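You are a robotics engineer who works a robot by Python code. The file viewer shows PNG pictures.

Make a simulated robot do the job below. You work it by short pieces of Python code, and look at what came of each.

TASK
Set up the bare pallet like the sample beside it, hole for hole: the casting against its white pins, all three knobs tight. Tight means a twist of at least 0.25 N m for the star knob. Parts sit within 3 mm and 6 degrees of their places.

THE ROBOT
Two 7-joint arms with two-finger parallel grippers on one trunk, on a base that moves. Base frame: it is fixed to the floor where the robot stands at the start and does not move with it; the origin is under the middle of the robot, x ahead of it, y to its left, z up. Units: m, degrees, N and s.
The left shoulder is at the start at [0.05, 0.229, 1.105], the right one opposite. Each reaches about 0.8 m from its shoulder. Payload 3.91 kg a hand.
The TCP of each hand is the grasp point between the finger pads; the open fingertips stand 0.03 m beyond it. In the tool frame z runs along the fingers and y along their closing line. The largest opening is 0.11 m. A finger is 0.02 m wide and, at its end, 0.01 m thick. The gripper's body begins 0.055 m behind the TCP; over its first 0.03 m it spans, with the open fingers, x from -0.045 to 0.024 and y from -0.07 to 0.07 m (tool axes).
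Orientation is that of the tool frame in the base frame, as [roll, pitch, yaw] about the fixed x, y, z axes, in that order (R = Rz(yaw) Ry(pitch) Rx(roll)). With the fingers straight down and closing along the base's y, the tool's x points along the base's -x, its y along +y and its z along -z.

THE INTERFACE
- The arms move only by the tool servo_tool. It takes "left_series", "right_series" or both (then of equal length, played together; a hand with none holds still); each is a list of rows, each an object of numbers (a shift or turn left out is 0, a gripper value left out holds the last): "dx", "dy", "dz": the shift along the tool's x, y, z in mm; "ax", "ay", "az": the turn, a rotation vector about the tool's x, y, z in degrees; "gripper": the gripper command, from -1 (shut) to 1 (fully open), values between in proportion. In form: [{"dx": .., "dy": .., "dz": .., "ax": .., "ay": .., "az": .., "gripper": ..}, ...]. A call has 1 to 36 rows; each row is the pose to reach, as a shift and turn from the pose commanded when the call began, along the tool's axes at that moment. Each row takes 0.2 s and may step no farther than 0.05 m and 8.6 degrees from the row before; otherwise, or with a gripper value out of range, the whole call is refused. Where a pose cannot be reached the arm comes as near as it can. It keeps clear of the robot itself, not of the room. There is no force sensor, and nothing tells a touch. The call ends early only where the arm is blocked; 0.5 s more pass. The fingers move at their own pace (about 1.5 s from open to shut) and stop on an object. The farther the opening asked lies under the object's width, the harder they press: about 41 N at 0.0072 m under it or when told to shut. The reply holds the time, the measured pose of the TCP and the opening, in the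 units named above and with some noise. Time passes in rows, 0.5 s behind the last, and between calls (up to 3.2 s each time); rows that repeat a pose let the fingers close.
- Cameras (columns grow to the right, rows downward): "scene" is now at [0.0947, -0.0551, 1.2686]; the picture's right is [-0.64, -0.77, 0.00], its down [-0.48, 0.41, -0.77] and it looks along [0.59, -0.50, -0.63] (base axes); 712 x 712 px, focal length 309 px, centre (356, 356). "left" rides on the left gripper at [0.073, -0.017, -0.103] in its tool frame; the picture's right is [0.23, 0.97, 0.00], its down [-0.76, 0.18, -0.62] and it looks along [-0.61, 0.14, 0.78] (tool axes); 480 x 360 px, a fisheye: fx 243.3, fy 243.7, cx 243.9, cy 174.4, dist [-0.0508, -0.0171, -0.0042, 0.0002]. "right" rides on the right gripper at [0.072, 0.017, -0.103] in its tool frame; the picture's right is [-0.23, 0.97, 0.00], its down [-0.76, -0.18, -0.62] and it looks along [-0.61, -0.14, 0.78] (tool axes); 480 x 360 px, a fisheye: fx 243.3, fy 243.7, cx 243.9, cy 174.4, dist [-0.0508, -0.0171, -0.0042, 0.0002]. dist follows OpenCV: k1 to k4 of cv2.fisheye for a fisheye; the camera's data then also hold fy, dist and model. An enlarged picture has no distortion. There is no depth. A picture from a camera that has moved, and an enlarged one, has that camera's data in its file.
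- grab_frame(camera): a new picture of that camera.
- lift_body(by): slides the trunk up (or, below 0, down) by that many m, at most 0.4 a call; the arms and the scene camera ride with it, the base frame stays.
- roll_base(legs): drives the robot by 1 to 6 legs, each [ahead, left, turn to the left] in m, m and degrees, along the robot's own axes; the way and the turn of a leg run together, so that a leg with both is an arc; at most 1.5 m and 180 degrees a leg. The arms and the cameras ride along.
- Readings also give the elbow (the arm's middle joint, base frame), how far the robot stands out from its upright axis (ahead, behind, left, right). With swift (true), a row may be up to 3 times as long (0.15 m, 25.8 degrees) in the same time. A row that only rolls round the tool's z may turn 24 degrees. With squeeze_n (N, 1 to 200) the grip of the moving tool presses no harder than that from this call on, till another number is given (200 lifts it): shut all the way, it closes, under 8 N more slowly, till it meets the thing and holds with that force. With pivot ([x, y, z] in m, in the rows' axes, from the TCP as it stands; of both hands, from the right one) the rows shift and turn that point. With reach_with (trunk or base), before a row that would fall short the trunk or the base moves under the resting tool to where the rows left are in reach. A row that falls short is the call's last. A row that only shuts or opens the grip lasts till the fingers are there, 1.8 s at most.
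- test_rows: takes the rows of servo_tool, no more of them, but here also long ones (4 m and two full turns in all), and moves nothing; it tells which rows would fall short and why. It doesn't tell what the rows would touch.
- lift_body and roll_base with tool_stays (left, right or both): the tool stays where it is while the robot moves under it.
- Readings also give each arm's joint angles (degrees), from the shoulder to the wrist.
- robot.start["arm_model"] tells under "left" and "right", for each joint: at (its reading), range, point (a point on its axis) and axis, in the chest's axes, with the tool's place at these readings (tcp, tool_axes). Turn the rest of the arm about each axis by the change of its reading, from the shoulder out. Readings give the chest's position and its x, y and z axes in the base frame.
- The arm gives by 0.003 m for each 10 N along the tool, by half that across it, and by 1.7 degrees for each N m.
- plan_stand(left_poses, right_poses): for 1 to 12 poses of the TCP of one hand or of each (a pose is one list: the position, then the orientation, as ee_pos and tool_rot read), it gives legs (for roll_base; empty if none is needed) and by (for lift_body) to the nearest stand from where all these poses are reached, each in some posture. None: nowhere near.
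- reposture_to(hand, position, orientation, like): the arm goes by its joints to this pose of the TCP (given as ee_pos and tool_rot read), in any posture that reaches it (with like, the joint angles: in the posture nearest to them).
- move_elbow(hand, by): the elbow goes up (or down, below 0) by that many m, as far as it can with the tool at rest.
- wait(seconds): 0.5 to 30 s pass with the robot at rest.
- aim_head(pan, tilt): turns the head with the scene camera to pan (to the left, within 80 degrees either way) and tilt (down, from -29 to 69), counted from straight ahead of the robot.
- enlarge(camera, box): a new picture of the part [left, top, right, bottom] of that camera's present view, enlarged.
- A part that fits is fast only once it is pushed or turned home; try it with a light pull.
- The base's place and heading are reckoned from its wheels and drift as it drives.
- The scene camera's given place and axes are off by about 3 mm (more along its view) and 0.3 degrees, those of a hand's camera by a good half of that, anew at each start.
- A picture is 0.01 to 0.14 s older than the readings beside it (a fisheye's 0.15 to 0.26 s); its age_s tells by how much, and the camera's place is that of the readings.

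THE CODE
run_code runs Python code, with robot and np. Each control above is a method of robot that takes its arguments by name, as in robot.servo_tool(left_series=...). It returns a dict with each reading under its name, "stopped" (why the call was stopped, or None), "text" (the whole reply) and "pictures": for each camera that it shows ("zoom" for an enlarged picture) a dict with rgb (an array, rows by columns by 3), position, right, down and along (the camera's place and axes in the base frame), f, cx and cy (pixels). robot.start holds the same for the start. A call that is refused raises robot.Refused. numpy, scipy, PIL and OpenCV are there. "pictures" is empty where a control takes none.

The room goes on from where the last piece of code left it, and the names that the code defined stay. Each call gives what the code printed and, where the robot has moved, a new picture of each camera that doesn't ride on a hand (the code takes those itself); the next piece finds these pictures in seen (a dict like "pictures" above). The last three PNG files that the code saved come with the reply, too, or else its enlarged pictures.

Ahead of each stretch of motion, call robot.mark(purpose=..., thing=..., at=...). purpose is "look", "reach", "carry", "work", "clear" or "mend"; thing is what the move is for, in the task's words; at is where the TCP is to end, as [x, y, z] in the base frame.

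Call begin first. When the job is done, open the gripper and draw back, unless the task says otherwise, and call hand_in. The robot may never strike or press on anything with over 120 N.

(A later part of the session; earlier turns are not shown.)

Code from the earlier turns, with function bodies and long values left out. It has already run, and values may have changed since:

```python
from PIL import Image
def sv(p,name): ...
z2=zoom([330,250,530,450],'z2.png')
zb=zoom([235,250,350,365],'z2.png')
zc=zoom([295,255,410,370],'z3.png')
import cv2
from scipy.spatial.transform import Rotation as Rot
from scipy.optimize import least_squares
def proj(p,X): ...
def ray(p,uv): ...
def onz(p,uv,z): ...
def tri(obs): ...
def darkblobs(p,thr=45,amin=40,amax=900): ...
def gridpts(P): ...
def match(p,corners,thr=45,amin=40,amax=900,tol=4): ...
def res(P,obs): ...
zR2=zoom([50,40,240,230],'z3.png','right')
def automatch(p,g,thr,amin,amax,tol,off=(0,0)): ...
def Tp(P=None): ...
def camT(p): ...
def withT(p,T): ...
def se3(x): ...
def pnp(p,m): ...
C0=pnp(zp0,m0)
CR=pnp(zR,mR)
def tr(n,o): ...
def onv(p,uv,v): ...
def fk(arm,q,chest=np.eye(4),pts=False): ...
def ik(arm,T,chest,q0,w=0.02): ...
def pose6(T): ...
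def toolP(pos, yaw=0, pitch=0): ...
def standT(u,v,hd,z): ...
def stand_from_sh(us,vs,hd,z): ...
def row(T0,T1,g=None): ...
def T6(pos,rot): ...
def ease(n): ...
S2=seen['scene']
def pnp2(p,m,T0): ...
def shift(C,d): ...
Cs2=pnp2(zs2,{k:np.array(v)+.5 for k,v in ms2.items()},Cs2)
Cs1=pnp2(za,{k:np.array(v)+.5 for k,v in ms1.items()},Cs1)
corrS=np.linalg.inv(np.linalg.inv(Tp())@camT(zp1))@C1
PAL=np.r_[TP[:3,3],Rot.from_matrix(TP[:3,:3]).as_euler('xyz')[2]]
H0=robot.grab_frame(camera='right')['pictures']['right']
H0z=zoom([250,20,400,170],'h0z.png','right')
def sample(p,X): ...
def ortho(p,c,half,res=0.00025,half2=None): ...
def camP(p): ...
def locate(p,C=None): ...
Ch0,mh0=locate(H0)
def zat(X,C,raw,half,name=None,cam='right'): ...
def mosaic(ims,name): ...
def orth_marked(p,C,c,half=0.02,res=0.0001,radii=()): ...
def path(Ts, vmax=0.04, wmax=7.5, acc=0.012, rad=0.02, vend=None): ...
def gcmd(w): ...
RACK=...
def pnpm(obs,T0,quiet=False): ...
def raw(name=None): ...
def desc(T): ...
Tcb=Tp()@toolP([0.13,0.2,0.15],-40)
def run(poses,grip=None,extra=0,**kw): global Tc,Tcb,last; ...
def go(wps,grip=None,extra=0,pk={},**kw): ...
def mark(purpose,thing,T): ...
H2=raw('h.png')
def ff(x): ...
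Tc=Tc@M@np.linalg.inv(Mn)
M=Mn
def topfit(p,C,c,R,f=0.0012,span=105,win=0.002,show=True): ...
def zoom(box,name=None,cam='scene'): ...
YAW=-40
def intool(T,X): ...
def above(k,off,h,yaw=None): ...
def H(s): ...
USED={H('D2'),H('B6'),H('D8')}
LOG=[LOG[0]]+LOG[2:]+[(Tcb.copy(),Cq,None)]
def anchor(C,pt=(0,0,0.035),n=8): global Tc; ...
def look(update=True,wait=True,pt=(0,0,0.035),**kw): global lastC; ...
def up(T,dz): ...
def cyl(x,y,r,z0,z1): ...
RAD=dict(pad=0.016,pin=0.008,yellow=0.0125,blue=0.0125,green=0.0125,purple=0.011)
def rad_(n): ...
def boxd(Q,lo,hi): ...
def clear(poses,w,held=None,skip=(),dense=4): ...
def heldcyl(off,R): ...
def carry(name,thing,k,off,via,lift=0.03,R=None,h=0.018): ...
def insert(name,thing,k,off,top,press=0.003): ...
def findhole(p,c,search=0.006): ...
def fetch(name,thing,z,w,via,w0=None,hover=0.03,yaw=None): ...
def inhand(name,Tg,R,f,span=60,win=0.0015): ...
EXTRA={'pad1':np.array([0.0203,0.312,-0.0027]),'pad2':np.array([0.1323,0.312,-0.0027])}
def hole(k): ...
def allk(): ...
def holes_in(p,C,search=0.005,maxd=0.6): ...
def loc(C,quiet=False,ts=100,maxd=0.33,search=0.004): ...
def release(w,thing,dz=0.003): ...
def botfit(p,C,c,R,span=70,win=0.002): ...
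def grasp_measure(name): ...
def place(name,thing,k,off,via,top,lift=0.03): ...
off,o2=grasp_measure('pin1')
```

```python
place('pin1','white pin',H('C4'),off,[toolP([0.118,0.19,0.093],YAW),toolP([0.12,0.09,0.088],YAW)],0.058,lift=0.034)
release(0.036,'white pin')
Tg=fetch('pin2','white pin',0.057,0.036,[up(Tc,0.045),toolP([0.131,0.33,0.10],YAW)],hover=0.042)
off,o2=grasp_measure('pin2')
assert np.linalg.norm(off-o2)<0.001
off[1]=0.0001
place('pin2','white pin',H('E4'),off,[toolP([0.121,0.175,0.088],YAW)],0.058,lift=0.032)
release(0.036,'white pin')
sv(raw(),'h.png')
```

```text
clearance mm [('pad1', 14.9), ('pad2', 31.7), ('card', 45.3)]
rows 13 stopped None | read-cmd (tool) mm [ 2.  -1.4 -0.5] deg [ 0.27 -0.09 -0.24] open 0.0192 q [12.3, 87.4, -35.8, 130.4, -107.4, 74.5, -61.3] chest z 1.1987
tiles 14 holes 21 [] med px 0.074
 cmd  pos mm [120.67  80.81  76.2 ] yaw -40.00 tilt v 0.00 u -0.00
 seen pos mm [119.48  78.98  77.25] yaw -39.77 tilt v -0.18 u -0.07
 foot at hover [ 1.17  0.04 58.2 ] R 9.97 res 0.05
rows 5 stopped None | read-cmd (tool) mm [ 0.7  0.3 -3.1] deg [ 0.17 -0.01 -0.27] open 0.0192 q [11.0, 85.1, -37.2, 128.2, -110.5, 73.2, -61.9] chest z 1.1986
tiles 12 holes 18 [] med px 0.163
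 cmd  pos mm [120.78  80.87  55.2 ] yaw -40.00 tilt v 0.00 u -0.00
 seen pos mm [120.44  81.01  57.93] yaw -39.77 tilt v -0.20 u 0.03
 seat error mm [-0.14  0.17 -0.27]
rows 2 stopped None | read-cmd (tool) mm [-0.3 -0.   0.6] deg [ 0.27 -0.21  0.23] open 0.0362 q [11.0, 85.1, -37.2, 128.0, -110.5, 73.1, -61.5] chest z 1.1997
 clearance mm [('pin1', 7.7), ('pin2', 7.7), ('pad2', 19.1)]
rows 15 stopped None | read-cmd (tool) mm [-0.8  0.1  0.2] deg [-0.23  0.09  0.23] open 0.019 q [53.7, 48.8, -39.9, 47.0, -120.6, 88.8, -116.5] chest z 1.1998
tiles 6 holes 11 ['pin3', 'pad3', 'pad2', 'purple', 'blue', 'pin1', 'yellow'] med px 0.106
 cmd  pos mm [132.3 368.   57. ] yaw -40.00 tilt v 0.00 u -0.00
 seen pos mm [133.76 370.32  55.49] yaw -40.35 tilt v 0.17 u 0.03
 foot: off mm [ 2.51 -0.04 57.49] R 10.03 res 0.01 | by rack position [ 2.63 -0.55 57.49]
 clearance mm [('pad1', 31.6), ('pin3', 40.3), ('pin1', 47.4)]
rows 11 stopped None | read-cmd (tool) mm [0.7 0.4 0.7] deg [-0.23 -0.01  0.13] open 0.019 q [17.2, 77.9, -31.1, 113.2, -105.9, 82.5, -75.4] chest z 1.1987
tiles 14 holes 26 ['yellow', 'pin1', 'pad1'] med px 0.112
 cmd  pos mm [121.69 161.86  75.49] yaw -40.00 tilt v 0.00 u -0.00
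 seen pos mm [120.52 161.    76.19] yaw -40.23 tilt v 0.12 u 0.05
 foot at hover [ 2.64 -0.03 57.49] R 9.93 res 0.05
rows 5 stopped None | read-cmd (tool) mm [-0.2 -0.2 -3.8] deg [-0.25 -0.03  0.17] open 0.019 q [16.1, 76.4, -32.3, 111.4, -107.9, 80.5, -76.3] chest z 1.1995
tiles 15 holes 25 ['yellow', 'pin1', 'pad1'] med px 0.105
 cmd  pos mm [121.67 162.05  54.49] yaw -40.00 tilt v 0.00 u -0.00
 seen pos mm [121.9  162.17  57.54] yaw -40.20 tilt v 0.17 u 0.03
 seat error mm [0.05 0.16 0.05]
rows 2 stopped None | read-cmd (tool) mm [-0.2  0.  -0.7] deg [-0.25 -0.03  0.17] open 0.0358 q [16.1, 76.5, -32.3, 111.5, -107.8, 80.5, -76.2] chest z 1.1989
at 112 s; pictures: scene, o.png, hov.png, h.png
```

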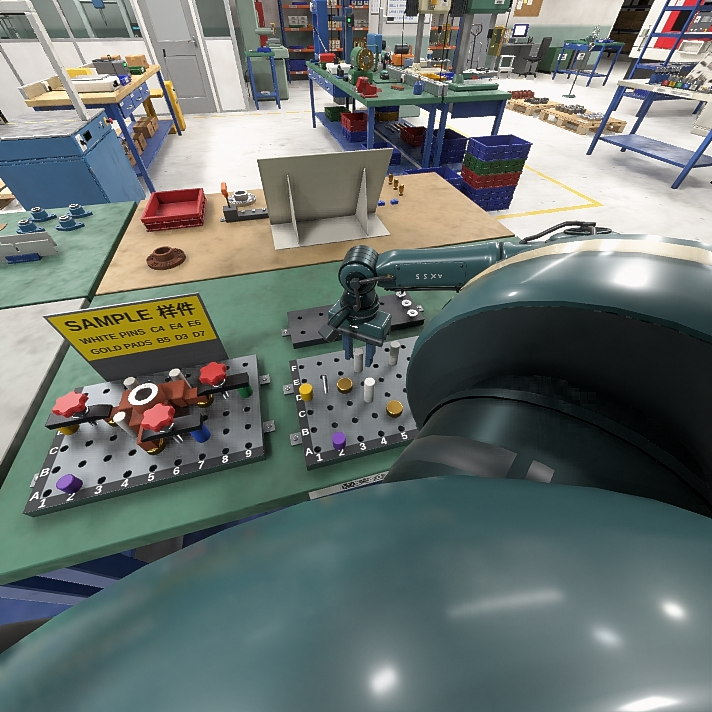

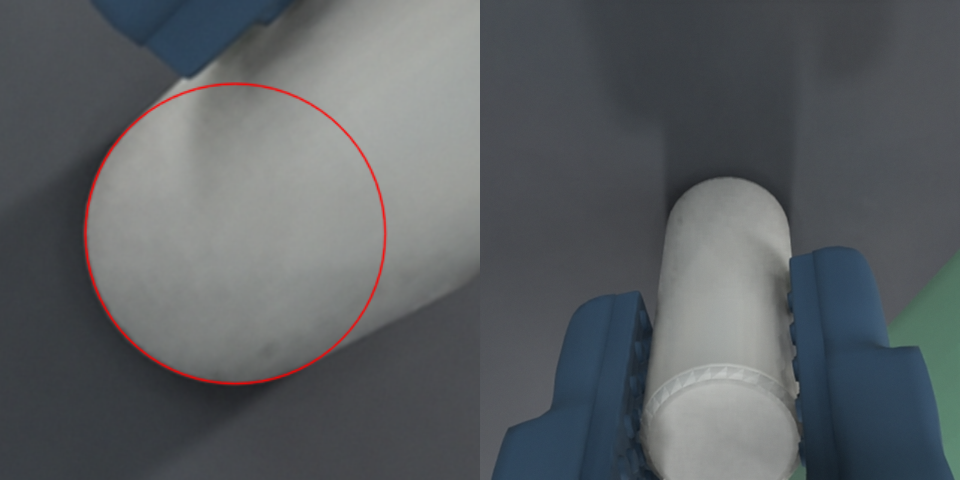

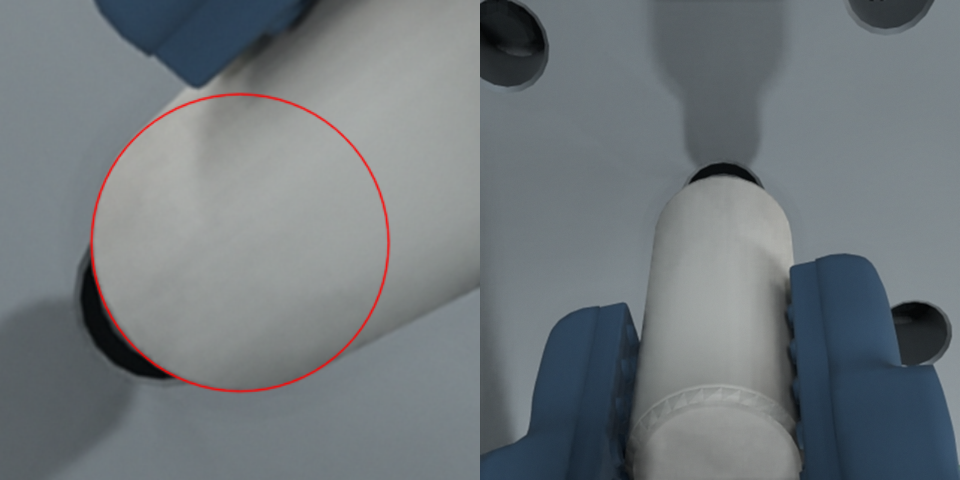

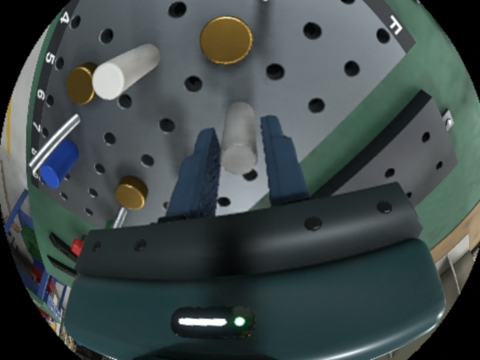

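```python
zsA=zoom([20,290,280,550])
USED_keep=set(USED);EX_keep=dict(EXTRA);USED=set();EXTRA={}
tiles=[zoom(b) for b in ([30,420,150,540],[130,410,250,530],[180,340,290,450],[60,350,180,470])]
obs=[(p_,holes_in(p_,Cs2,0.004,1.0)[0]) for p_ in tiles];Cs3,md=pnpm(obs,Cs2)
obs=[(p_,{k:uv for k,uv in holes_in(p_,Cs3,0.001,1.0)[0].items() if np.linalg.norm(onz(withT(p_,Cs3),uv,-0.0007)-hole(k))<0.0007}) for p_ in tiles];Cs3,md=pnpm(obs,Cs3);print([len(m) for p_,m in obs],md,Cs3[:3,3])
obs=[(p_,holes_in(p_,Cs1,0.003,1.2)[0]) for p_ in (zb,zc)];print([len(m) for p_,m in obs]);Cs1b,md=pnpm(obs,Cs1);print(md,Cs1b[:3,3],Cs1[:3,3])
USED=USED_keep;EXTRA=EX_keep
sB=zoom([132,392,212,472],'z1.png');sD2=zoom([40,375,125,460],'z2.png');sD8=zoom([178,348,258,428],'z3.png');sC=zoom([105,360,205,460])
```

```text
[10, 6, 7, 6] 0.017537822511537918 [ 0.4409 -0.2963  0.5244]
[13, 10]
0.006651266074971735 [ 0.5876 -0.3983  0.4388] [ 0.5871 -0.399   0.4397]
at 112 s; pictures: z1.png, z2.png, z3.png
```

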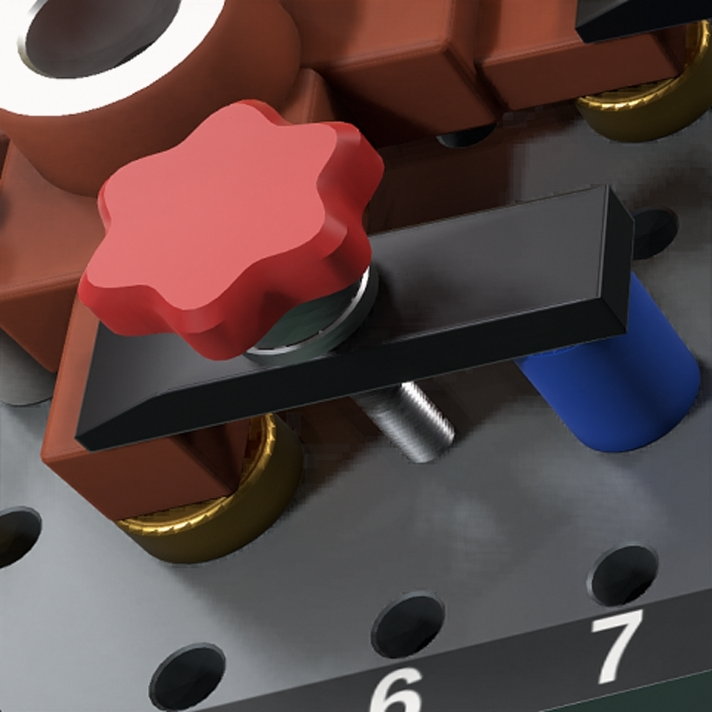

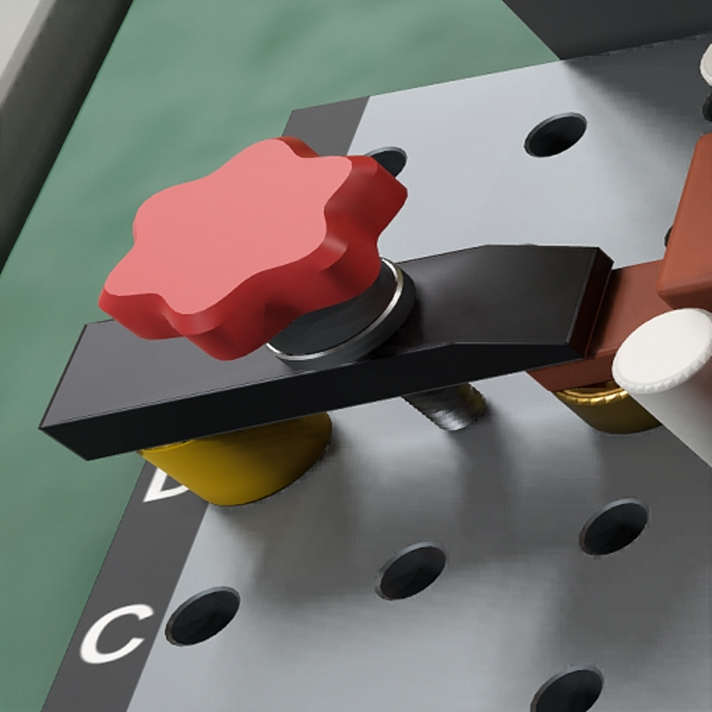

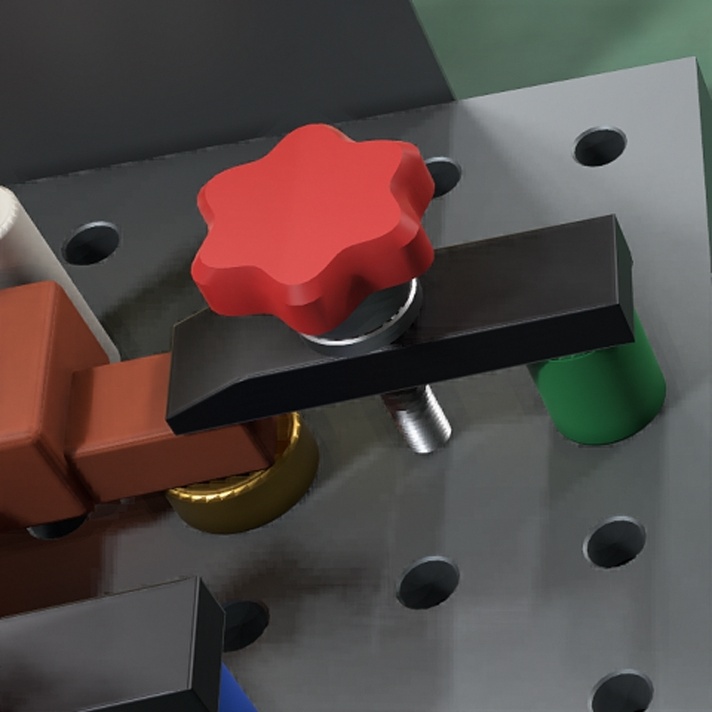

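```python
cl=[(sB,(0.2,0.04),1,[('h',-1,1,(601,296)),('h',1,1,(609,185)),('h',-1,0,(626,330)),('h',1,0,(634,219)),('n',-1,1,(77,438)),('n',-1,0,(88,450)),('s',-1,1,(163,394))]),
    (sD2,(0.04,0.12),-1,[('h',-1,1,(39,428)),('h',1,1,(85,325)),('h',-1,0,(88,460)),('n',-1,1,(569,345)),('n',1,1,(597,247)),('n',-1,0,(585,357)),('n',1,0,(613,262)),('s',-1,1,(455,343)),('s',1,1,(487,245))]),
    (sD8,(0.28,0.12),1,[('h',-1,1,(617,305)),('h',1,1,(613,215)),('h',-1,0,(634,341)),('n',-1,1,(166,421)),('n',-1,0,(175,434)),('n',1,1,(174,324)),('s',-1,1,(240,380))])]
def fc(x):
    hw,t,tn,L,Ls=x[:5];o=[]
    for i,(p_,c,sg,pts) in enumerate(cl):
        zb_=x[5+i];Lh=x[8+i]
        for kind,side,top,uv in pts:
            du={'h':Lh,'n':Lh-L,'s':Lh-L+Ls}[kind];z=zb_+top*(tn if kind=='n' else t)
            o.append(proj(withT(p_,Cs3),[c[0]+sg*du,c[1]+side*hw,z])[0]-uv)
    return np.concatenate(o)
so=least_squares(fc,[0.013,0.01,0.004,0.096,0.02,0.044,0.026,0.033,0.053,0.053,0.053]);print((so.x*1e3).round(2),np.std(so.fun))
def zon(p,uv,x,y):
    d=ray(p,uv);t=np.dot(np.array([x,y])-p['position'][:2],d[:2])/np.dot(d[:2],d[:2]);return (p['position']+t*d)
print('knob tops',zon(withT(sB,Cs3),(216,206),0.2,0.04),zon(withT(sD2,Cs3),(228,228),0.04,0.12),zon(withT(sD8,Cs3),(306,205),0.28,0.12))
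Image.fromarray(sC['rgb']).save('c.png')
mosaic([orth_marked(sC,Cs3,(0.16,0.105,z),half=0.09,res=0.00025) for z in (0.05,0.072)],'o.png')
mosaic([orth_marked(sD8,Cs3,(0.28,0.12,0.0815),half=0.035,res=0.00015,radii=[0.02,0.025]),orth_marked(sD8,Cs3,(0.28,0.12,0.047),half=0.035,res=0.00015,radii=[0.012,0.015])],'k.png')
```

```text
[12.86 13.31  5.38 95.68 18.12 43.1  26.76 34.87 54.07 53.69 53.62] 1.0283026160347073
knob tops [0.2    0.04   0.0919] [0.0395 0.1195 0.0761] [0.2803 0.1201 0.0836]
at 112 s; pictures: c.png, o.png, k.png
```

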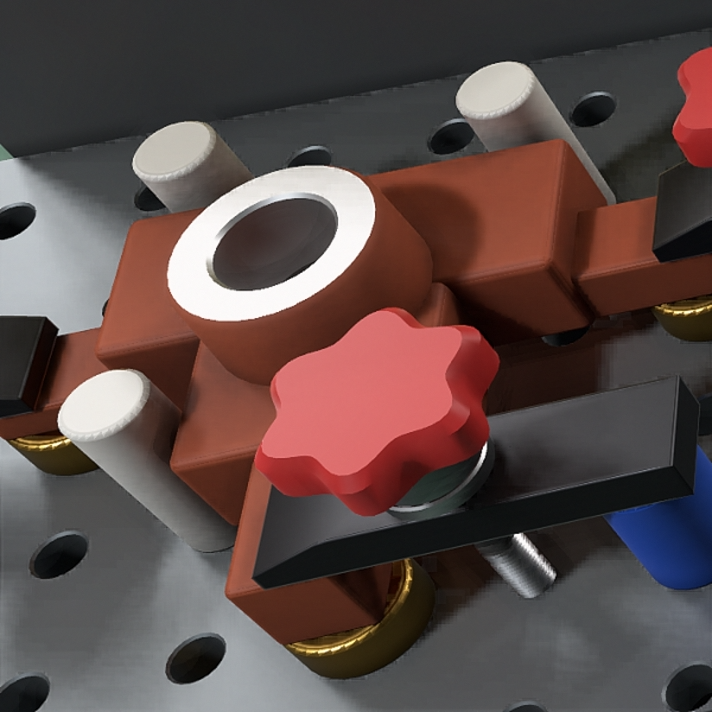

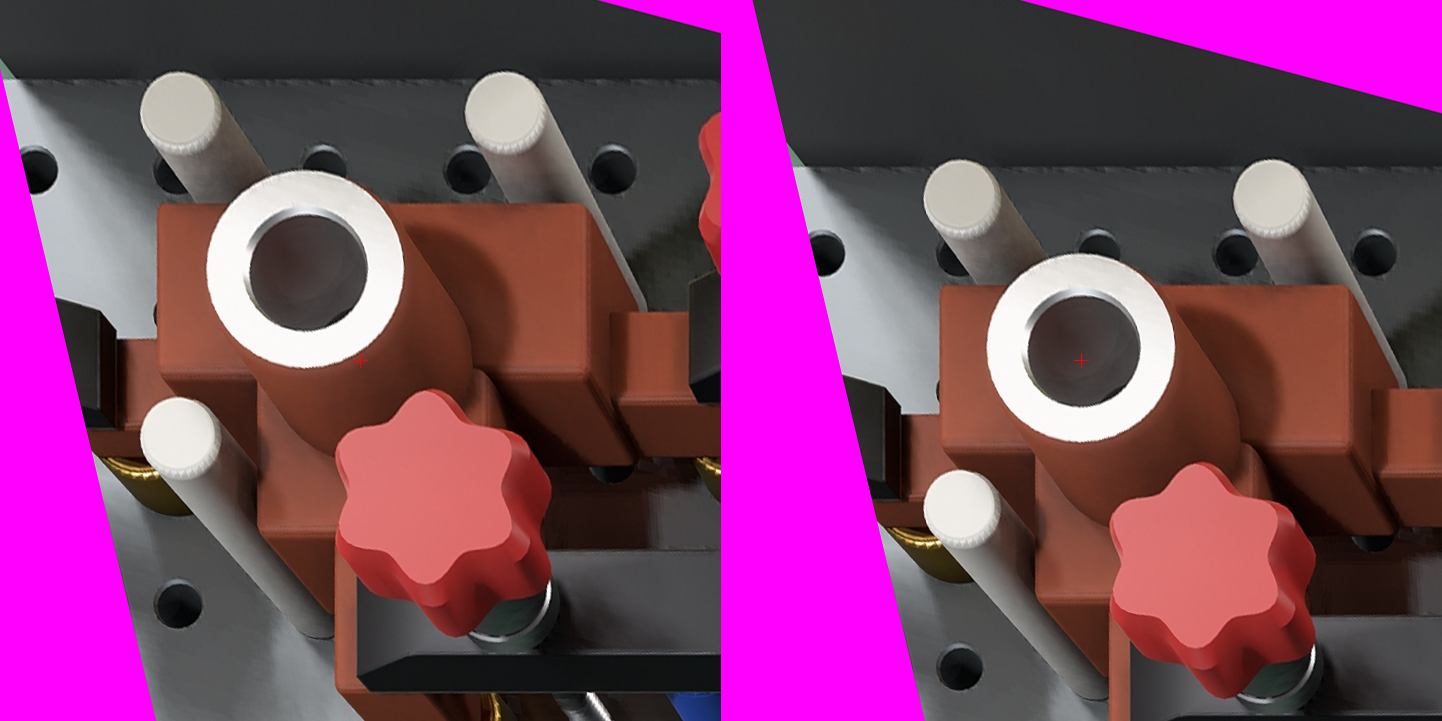

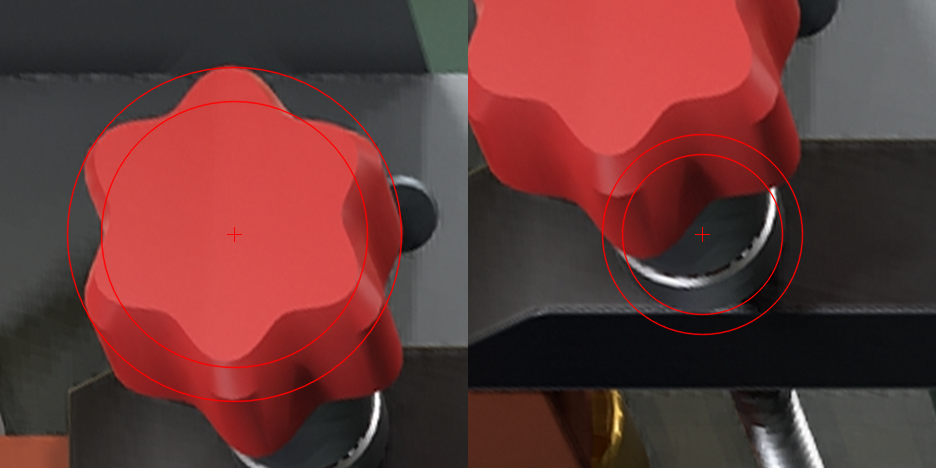

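```python
def gridded(p,C,c,half,res,half2=None,step=0.05):
    im,X=ortho(withT(p,C),c,half,res,half2);im=im.copy();h2=half2 or half
    for u in np.arange(np.ceil((c[0]-half)/step)*step,c[0]+half,step):
        x=int((u-c[0]+half)/res);cv2.line(im,(x,0),(x,10),(255,255,0),1);cv2.putText(im,'%.2f'%u,(x-16,24),0,0.42,(255,255,0),1)
    for v in np.arange(np.ceil((c[1]-h2)/step)*step,c[1]+h2,step):
        y=int((c[1]+h2-v)/res);cv2.line(im,(0,y),(10,y),(255,255,0),1);cv2.putText(im,'%.2f'%v,(12,y+4),0,0.42,(255,255,0),1)
    return im
mosaic([gridded(z2,C0,(0.6,0.22,-0.008),0.22,0.0007,0.32),gridded(H0,Ch0,(0.6,0.22,-0.008),0.22,0.0007,0.32)],'o.png')
mosaic([gridded(z2,C0,(0.68,0.24,0.009),0.13,0.0004),gridded(zR2,CR,(0.68,0.24,0.009),0.13,0.0004)],'c.png')
q=withT(H0z,Ch0)
for uv in [(65,68),(136,52)]:
    for z in (-0.39,-0.33): print(onz(q,uv,z))
```

```text
[ 0.0447 -0.1149 -0.39  ]
[ 0.0508 -0.1095 -0.33  ]
[-0.043  -0.1692 -0.39  ]
[-0.0313 -0.1604 -0.33  ]
at 112 s; pictures: o.png, c.png
```

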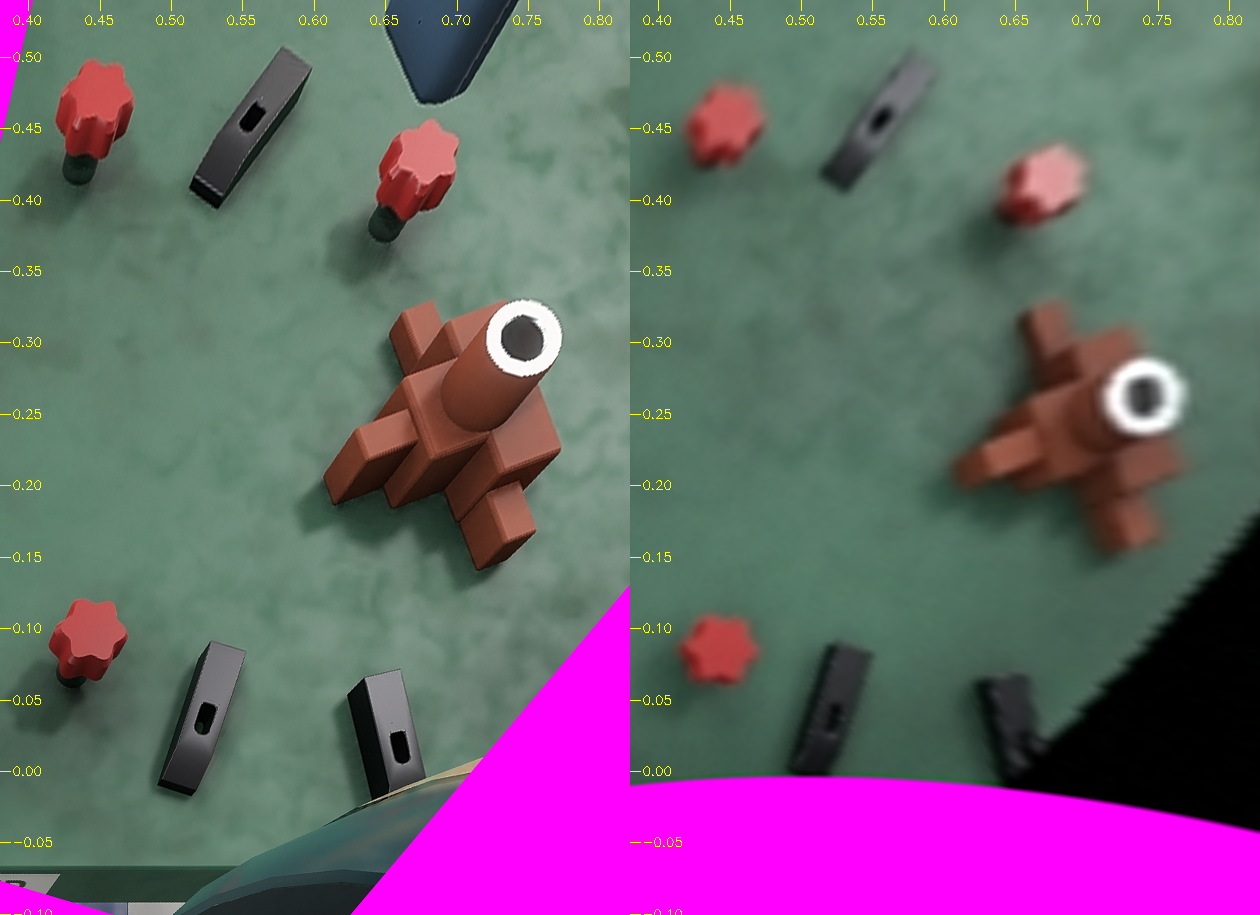

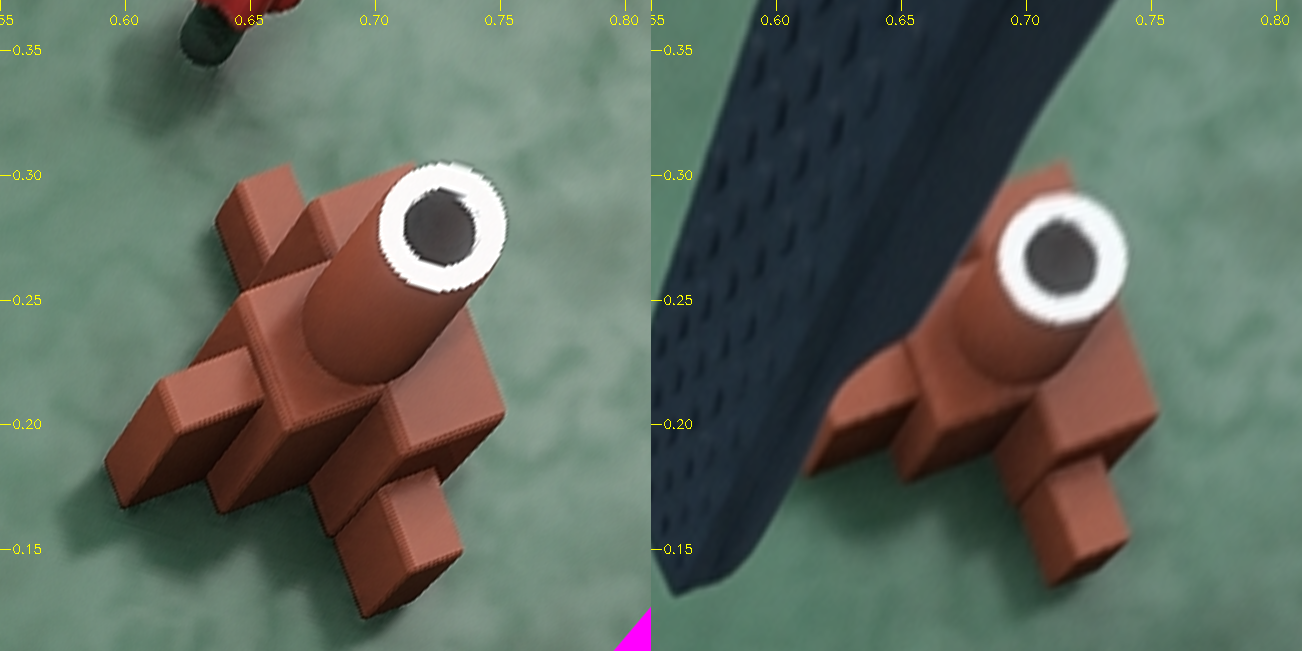

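```python
tg=dict(cast=((0.699,0.245,0.045),-113),castup=((0.5,0.2,0.16),-80),castT=((0.16,0.108,0.16),-45),A=((0.525,0.045,0.012),-17),Aup=((0.5,0.06,0.06),-30),B=((0.657,0.025,0.012),-165),C=((0.562,0.466,0.012),-35),k1=((0.436,0.08,0.022),-40),k1u=((0.42,0.08,0.08),-40),k2=((0.44,0.44,0.022),-40),k3=((0.657,0.394,0.022),-40),w3=((0.302,0.382,0.035),-90),B6=((0.2,0.04,0.13),-90),D2=((0.04,0.12,0.11),-90),D8=((0.28,0.12,0.12),-90))
for us,vs,hd,z in [(0.41,-0.125,35,1.2),(0.41,-0.125,35,1.14)]:
    ch=stand_from_sh(us,vs,hd,z);print(us,vs,hd,z,'base',ch[:2,3])
    for n,(x,yw) in tg.items():
        q,e=ik('right',toolP(x,yw),ch,np.array([25,80,-35,90,-105,75,-70.]));E,P=fk('right',q,ch,True)
        print('  ',n,q.round(0),round(e,1),P[3].round(2),np.linalg.norm(P[5]-P[1]).round(3))
print(np.linalg.inv(Tcb@np.linalg.inv(Tc))@np.r_[last['chest position'],1])
```

```text
0.41 -0.125 35 1.2 base [ 0.2511 -0.2973]
   cast [ 28. 106. -80.  81. -59.  45. -69.] 0.0 [0.67 0.03 0.44] 0.491
   castup [ 34. 115. -56. 120. -81.  64. -55.] 0.0 [ 0.68 -0.01  0.48] 0.338
   castT [  54.   38.  -53.  119. -110.  113.  -32.] 0.0 [0.44 0.15 0.24] 0.343
   A [  12.  111.  -82.  135. -138.   30.  -73.] 0.0 [0.66 0.03 0.47] 0.27
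   Aup [  19.  117.  -76.  141. -121.   36.  -71.] 0.0 [0.66 0.01 0.5 ] 0.242
   B [ -0. 117. -93. 120. -49.  -5. -23.] 0.0 [0.64 0.04 0.5 ] 0.338
   C [  62.   49.  -46.    8. -115.   71. -156.] 16.4 [0.48 0.16 0.29] 0.611
   k1 [  10.   99.  -60.  136. -124.   51.  -52.] 0.0 [0.66 0.06 0.41] 0.265
   k1u [  18.  104.  -56.  142. -111.   57.  -56.] 3.4 [0.66 0.04 0.44] 0.237
   k2 [  54.   51.  -46.   38. -114.   81. -125.] 0.0 [0.5  0.15 0.27] 0.59
   k3 [  36.   68.  -35.   31. -102.   77. -149.] 0.1 [0.59 0.11 0.29] 0.598
   w3 [  49.   47.  -45.   63. -119.   89.  -49.] 0.0 [0.49 0.14 0.24] 0.54
   B6 [  44.   41.  -55.  134. -114.  113.   23.] 0.0 [0.46 0.13 0.21] 0.273
   D2 [  52.   16.  -54.   93. -128.  111.    3.] 0.0 [0.32 0.12 0.2 ] 0.451
   D8 [  32.   62.  -39.  132. -111.  102.    1.] 0.0 [0.58 0.11 0.25] 0.286
0.41 -0.125 35 1.14 base [ 0.2511 -0.2973]
   cast [ 37. 113. -79.  85. -63.  54. -66.] 0.0 [ 0.68 -0.    0.4 ] 0.477
   castup [ 41. 118. -51. 120. -75.  75. -57.] 0.0 [ 0.68 -0.03  0.43] 0.339
   castT [ 68.  40. -58. 119. -97. 113. -27.] 0.0 [0.43 0.17 0.23] 0.343
   A [  18.  124.  -81.  142. -120.   30.  -88.] 0.6 [ 0.66 -0.01  0.47] 0.237
   Aup [ 29. 128. -74. 142. -93.  42. -95.] 13.7 [ 0.67 -0.04  0.47] 0.237
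   B [ 13. 131. -99. 126. -62.   7. -14.] 0.0 [ 0.64 -0.02  0.5 ] 0.311
   C [  70.   51.  -48.    8. -118.   79. -156.] 6.7 [0.49 0.17 0.26] 0.611
   k1 [  20.  108.  -60.  142. -110.   53.  -59.] 3.1 [0.67 0.03 0.4 ] 0.237
   k1u [ 27. 111. -51. 142. -91.  63. -67.] 17.5 [0.67 0.02 0.41] 0.237
   k2 [  56.   56.  -45.   47. -114.   89. -121.] 0.0 [0.52 0.15 0.23] 0.576
   k3 [  35.   75.  -33.   42. -100.   83. -144.] 0.0 [0.62 0.1  0.25] 0.584
   w3 [  53.   49.  -44.   69. -118.   96.  -47.] 0.0 [0.49 0.15 0.2 ] 0.527
   B6 [ 59.  43. -57. 136. -98. 113.  30.] 0.0 [0.45 0.16 0.21] 0.267
   D2 [  63.   18.  -58.   94. -116.  113.    9.] 0.0 [0.32 0.14 0.19] 0.444
   D8 [ 43.  63. -39. 134. -99. 108.   5.] 0.0 [0.57 0.12 0.22] 0.277
[-0.0031 -0.3624  0.3752  1.    ]
at 112 s; pictures: none, as the robot has not moved
```

```python
T=toolP([0.15,0.165,0.15],-60);mark('clear','white pin',T)
P=path([Tc,up(Tc,0.055),T],acc=0.012);gs=[0.036]*3+[0.07]*(len(P)-3)
run(P,grip=gs)
def chestT(r):
    T=np.eye(4);T[:3,:3]=np.array(r['chest axes']).T;U,_,Vt=np.linalg.svd(T[:3,:3]);T[:3,:3]=U@Vt;T[:3,3]=r['chest position'];return T
def moved_base(r0,r1):
    global Tcb,Tc,LOG,PAL
    TPb=Tcb@np.linalg.inv(Tc)
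    yaw=lambda T:np.arctan2(T[1,0],T[0,0]);A_,B_=chestT(r0),chestT(r1)
    for T in (A_,B_): T[:3,:3]=Rot.from_euler('z',yaw(T)).as_matrix()
    Tcb=B_@np.linalg.inv(A_)@Tcb;Tc=np.linalg.inv(TPb)@Tcb;LOG=[]
r0=last
mark('reach','casting',toolP([0.699,0.245,0.045],-113))
last=robot.roll_base(legs=[[-0.127,-0.172,0]]);print(last['text']);moved_base(r0,last)
Tv=look(search=0.012,maxd=0.45);sv(raw(),'h.png')
```

```text
rows 8 stopped None | read-cmd (tool) mm [-1.1 -0.2 -1.3] deg [-0.08  0.03 -0.03] open 0.07 q [18.4, 91.5, -26.6, 116.2, -92.1, 82.2, -59.1] chest z 1.199
time_s: 116.2
left_ee_pos: [0.3193, 0.2748, 1.2292]
left_tool_rot: [-180.0, 0.1, -168.8]
left_opening: 0.1101
left_joint angles: [124.2, 65.2, -80.3, 122.8, -53.2, 114.3, -112.9]
left_elbow: [0.1538, 0.4878, 1.2839]
right_ee_pos: [0.5032, -0.3901, 0.9721]
right_tool_rot: [-179.8, -0.2, 96.2]
right_opening: 0.07
right_joint angles: [18.4, 91.5, -26.6, 116.2, -92.2, 82.3, -59.2]
right_elbow: [0.2567, -0.5529, 1.2077]
trunk travel left (down, up): [-0.42, 0.083]
robot x, y, heading: [0.085, -0.0393, 11.1]
stands out: [0.401, 0.295, 0.566, 0.599]
chest position: [0.0845, -0.0373, 1.2009]
chest axes: [[0.981, 0.1941, 0.0001], [-0.1941, 0.981, 0.0002], [-0.0001, -0.0002, 1.0]]
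head pan, tilt: [-49.9, 47.9]
tiles 5 holes 18 ['green', 'pin3', 'pad2', 'pin2', 'purple', 'pad3'] med px 0.182
 cmd  pos mm [364.18 160.2  151.78] yaw -59.95 tilt v -0.00 u 0.00
 seen pos mm [363.23 159.31 150.21] yaw -60.07 tilt v -0.11 u -0.01
at 117 s; pictures: scene, h.png
```

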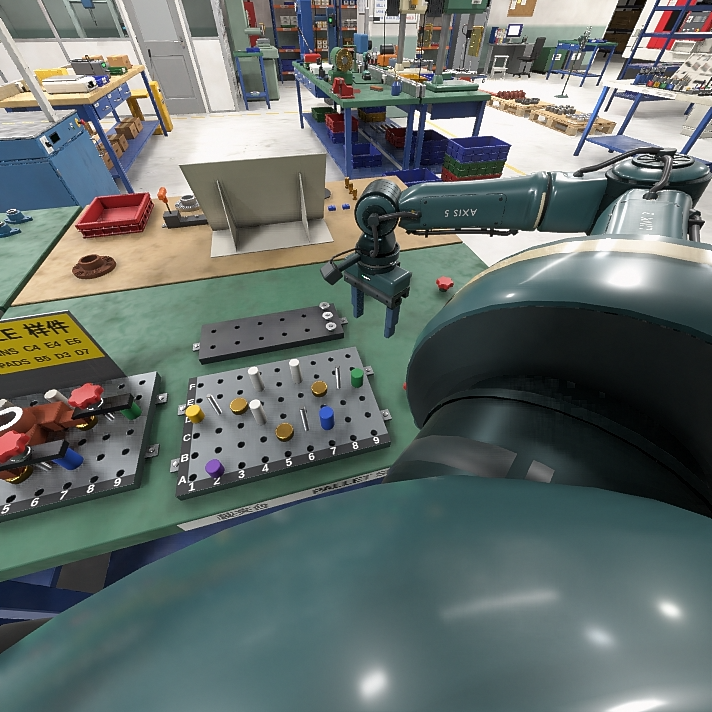

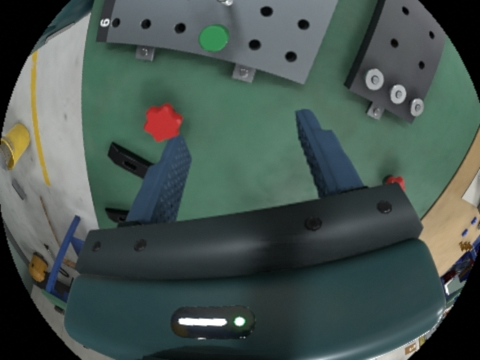

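```python
C5=lastC.copy();H5=raw()
zw5=zoom([355,60,435,125],None,'right');zk5=zoom([135,95,195,155],None,'right');za5=zoom([95,130,165,200],None,'right')
zws=zoom([310,295,350,335]);
zs5=zoom([170,335,400,510]);Cs5,md=pnpm([(zs5,holes_in(zs5,np.linalg.inv(Tcb@np.linalg.inv(Tc))@camT(zs5)@corrS,0.008,1.0)[0])],np.linalg.inv(Tcb@np.linalg.inv(Tc))@camT(zs5)@corrS);print(md,Cs5[:3,3])
mosaic([zw5['rgb'],zk5['rgb']],'w.png');sv(zws,'ws.png')
T=toolP([0.699,0.245,0.085],-113);mark('reach','casting',toolP([0.699,0.245,0.045],-113))
P=path([Tc,toolP([0.68,0.24,0.115],-110),T],acc=0.012,vmax=0.045)
print(robot.test_rows(right_series=[row(Tc,x) for x in P])['text'])
run(P);robot.wait(seconds=0.5)
H6=raw('h.png')
```

```text
0.03751825873202347 [ 0.2127 -0.2614  0.5248]
every row is in reach
rows 12 stopped None | read-cmd (tool) mm [ 0.8 -1.3  1.6] deg [ 0.3  -0.11 -0.31] open 0.07 q [19.5, 97.2, -59.9, 54.6, -58.3, 63.4, -80.4] chest z 1.2009
at 121 s; pictures: scene, w.png, ws.png, h.png
```

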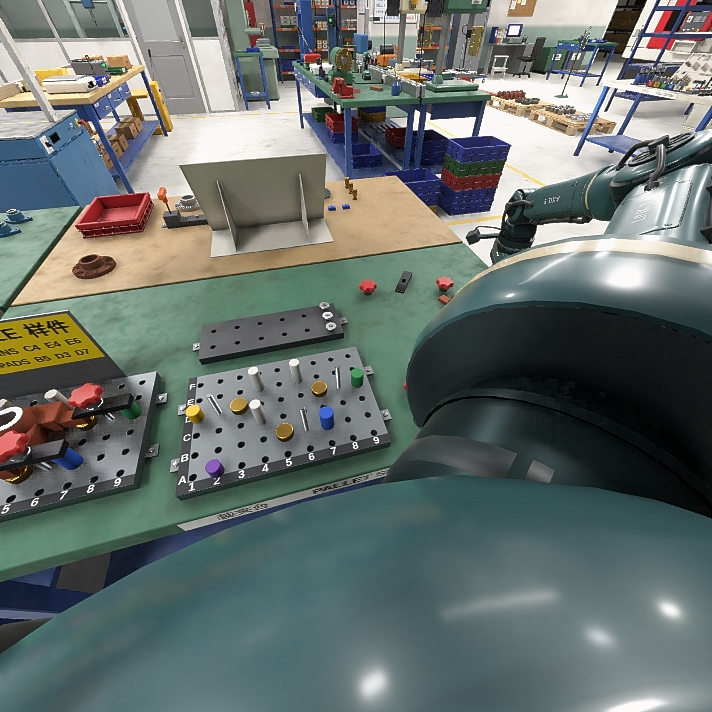

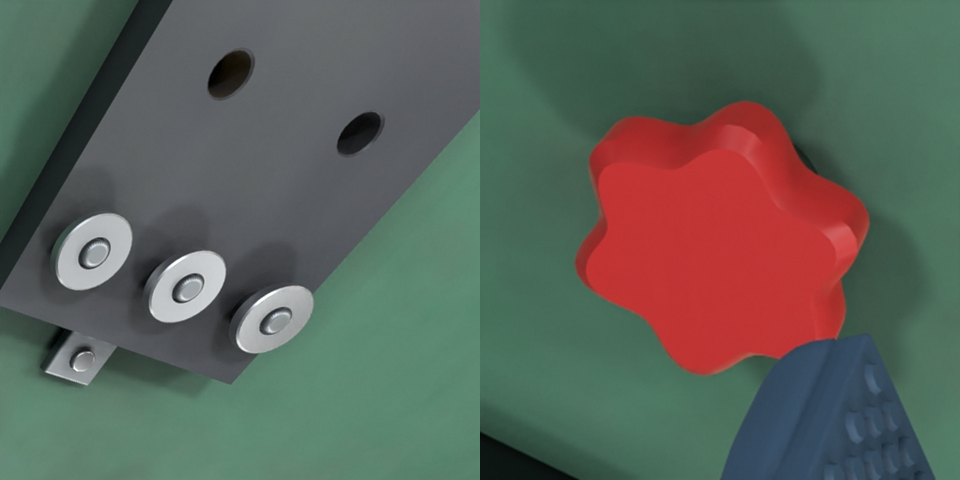

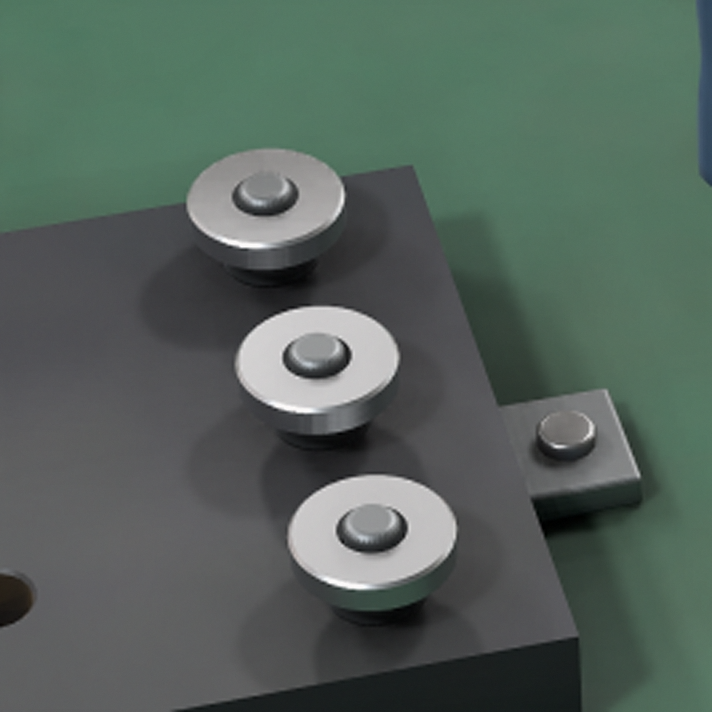

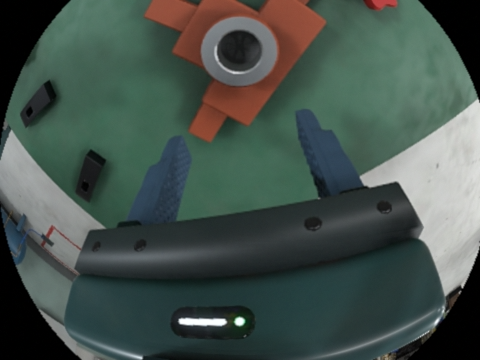

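```python
print(desc(Tc));q=withT(H6,Tc@M)
print('boss',onz(q,(240,50),0.038),'clampA slot',onz(q,(29,112),-0.008),'clampB slot',onz(q,(84,187),-0.008))
print(H6['age_s'],last['time_s'],last['text'])
mosaic([gridded(H6,Tc@M,(0.66,0.2,-0.008),0.22,0.0007,0.25),gridded(H6,Tc@M,(0.66,0.2,0.038),0.22,0.0007,0.25)],'o.png')
sv(raw(),'h.png')
```

```text
pos mm [699. 245.  85.] yaw -113.00 tilt v 0.00 u -0.00
boss [0.657  0.2752 0.038 ] clampA slot [ 0.523   0.0382 -0.008 ] clampB slot [ 0.6581  0.0159 -0.008 ]
0.223 120.1 time_s: 120.1
left_ee_pos: [0.3193, 0.2748, 1.2291]
left_tool_rot: [-180.0, 0.0, -168.8]
left_opening: 0.1101
left_joint angles: [124.2, 65.2, -80.3, 122.8, -53.2, 114.3, -112.9]
left_elbow: [0.1547, 0.4879, 1.287]
right_ee_pos: [0.4465, -0.7307, 0.9062]
right_tool_rot: [-179.5, 0.1, 43.5]
right_opening: 0.07
right_joint angles: [19.5, 97.2, -59.9, 54.6, -58.3, 63.4, -80.4]
right_elbow: [0.2399, -0.5533, 1.223]
right joints allow a turn about the tool's z of: [250.0, -90.0]
trunk travel left (down, up): [-0.42, 0.083]
robot x, y, heading: [0.0849, -0.0395, 11.1]
stands out: [0.335, 0.295, 0.566, 0.812]
chest position: [0.0845, -0.0373, 1.2009]
chest axes: [[0.981, 0.1942, 0.0], [-0.1942, 0.981, 0.0], [0.0, 0.0, 1.0]]
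head pan, tilt: [-49.9, 47.9]
at 121 s; pictures: o.png, h.png
```

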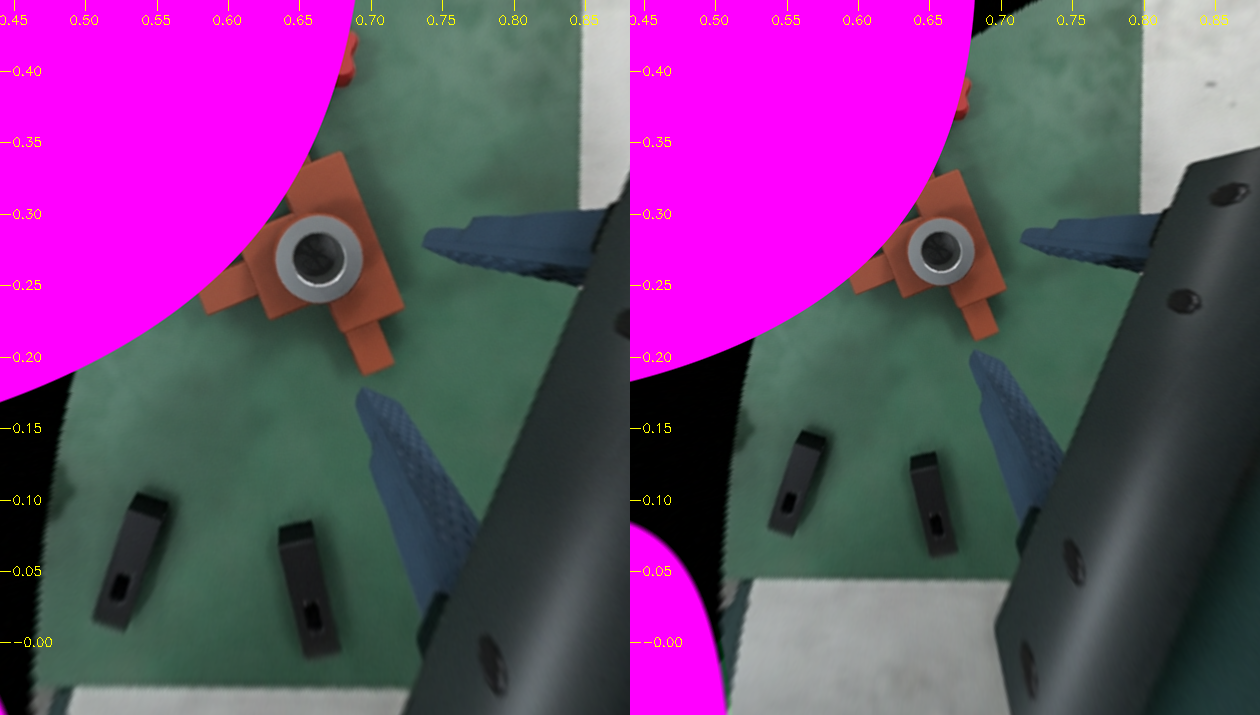

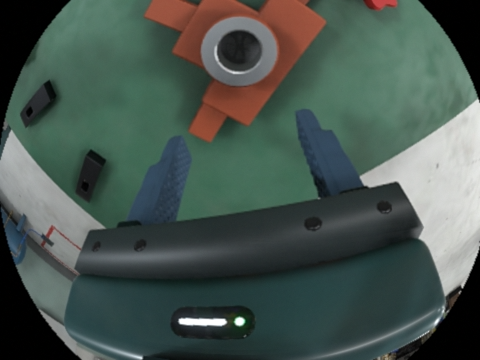

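```python
import os,glob
fs=sorted(glob.glob('*scene*'),key=os.path.getmtime);print(fs[-8:],len(os.listdir('.')))
ims=[np.array(Image.open(f).convert('RGB'))[250:340,400:490] for f in fs[-2:]]
mosaic([cv2.resize(i,(540,540),interpolation=cv2.INTER_CUBIC) for i in ims],'o.png')
q=withT(S2,Cs5)
print(proj(q,[[0.66,0.305,0.0],[0.62,0.34,0.0],[0.618,0.207,0.009],[0.586,0.245,0.009]]))
print(proj(withT(H5,C5),[[0.699,0.245,0.038],[0.618,0.207,0.009]]))
zz=zoom([415,265,475,325],'s.png')
```

```text
[] 37
Traceback (most recent call last):
  File "code58", line 5, in <module>
    mosaic([cv2.resize(i,(540,540),interpolation=cv2.INTER_CUBIC) for i in ims],'o.png')
    ~~~~~~^^^^^^^^^^^^^^^^^^^^^^^^^^^^^^^^^^^^^^^^^^^^^^^^^^^^^^^^^^^^^^^^^^^^^^^^^^^^^^
  File "code22", line 14, in mosaic
    Image.fromarray(np.hstack(ims)).save(name)
                    ~~~~~~~~~^^^^^
ValueError: need at least one array to concatenate
at 121 s; pictures: none, as the robot has not moved
```

```python
q=withT(seen['scene'],Cs5)
print('old lugs',proj(q,[[0.655,0.30,-0.007],[0.618,0.207,0.009]]),'new lugs',proj(q,[[0.615,0.333,-0.007],[0.586,0.245,0.009]]))
zz=zoom([415,265,475,325],'s.png')
c1=zoom([135,0,335,150],'c1.png','right')
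C6=Tc@M
mosaic([gridded(c1,C6,(0.657,0.275,0.011),0.1,0.0003),gridded(z2,C0,(0.699,0.245,0.011),0.1,0.0003)],'o.png')
```

```text
old lugs [[458.8624 307.4829]
 [464.9049 328.1643]] new lugs [[439.9878 302.4991]
 [446.0216 320.4558]]
at 121 s; pictures: s.png, c1.png, o.png
```

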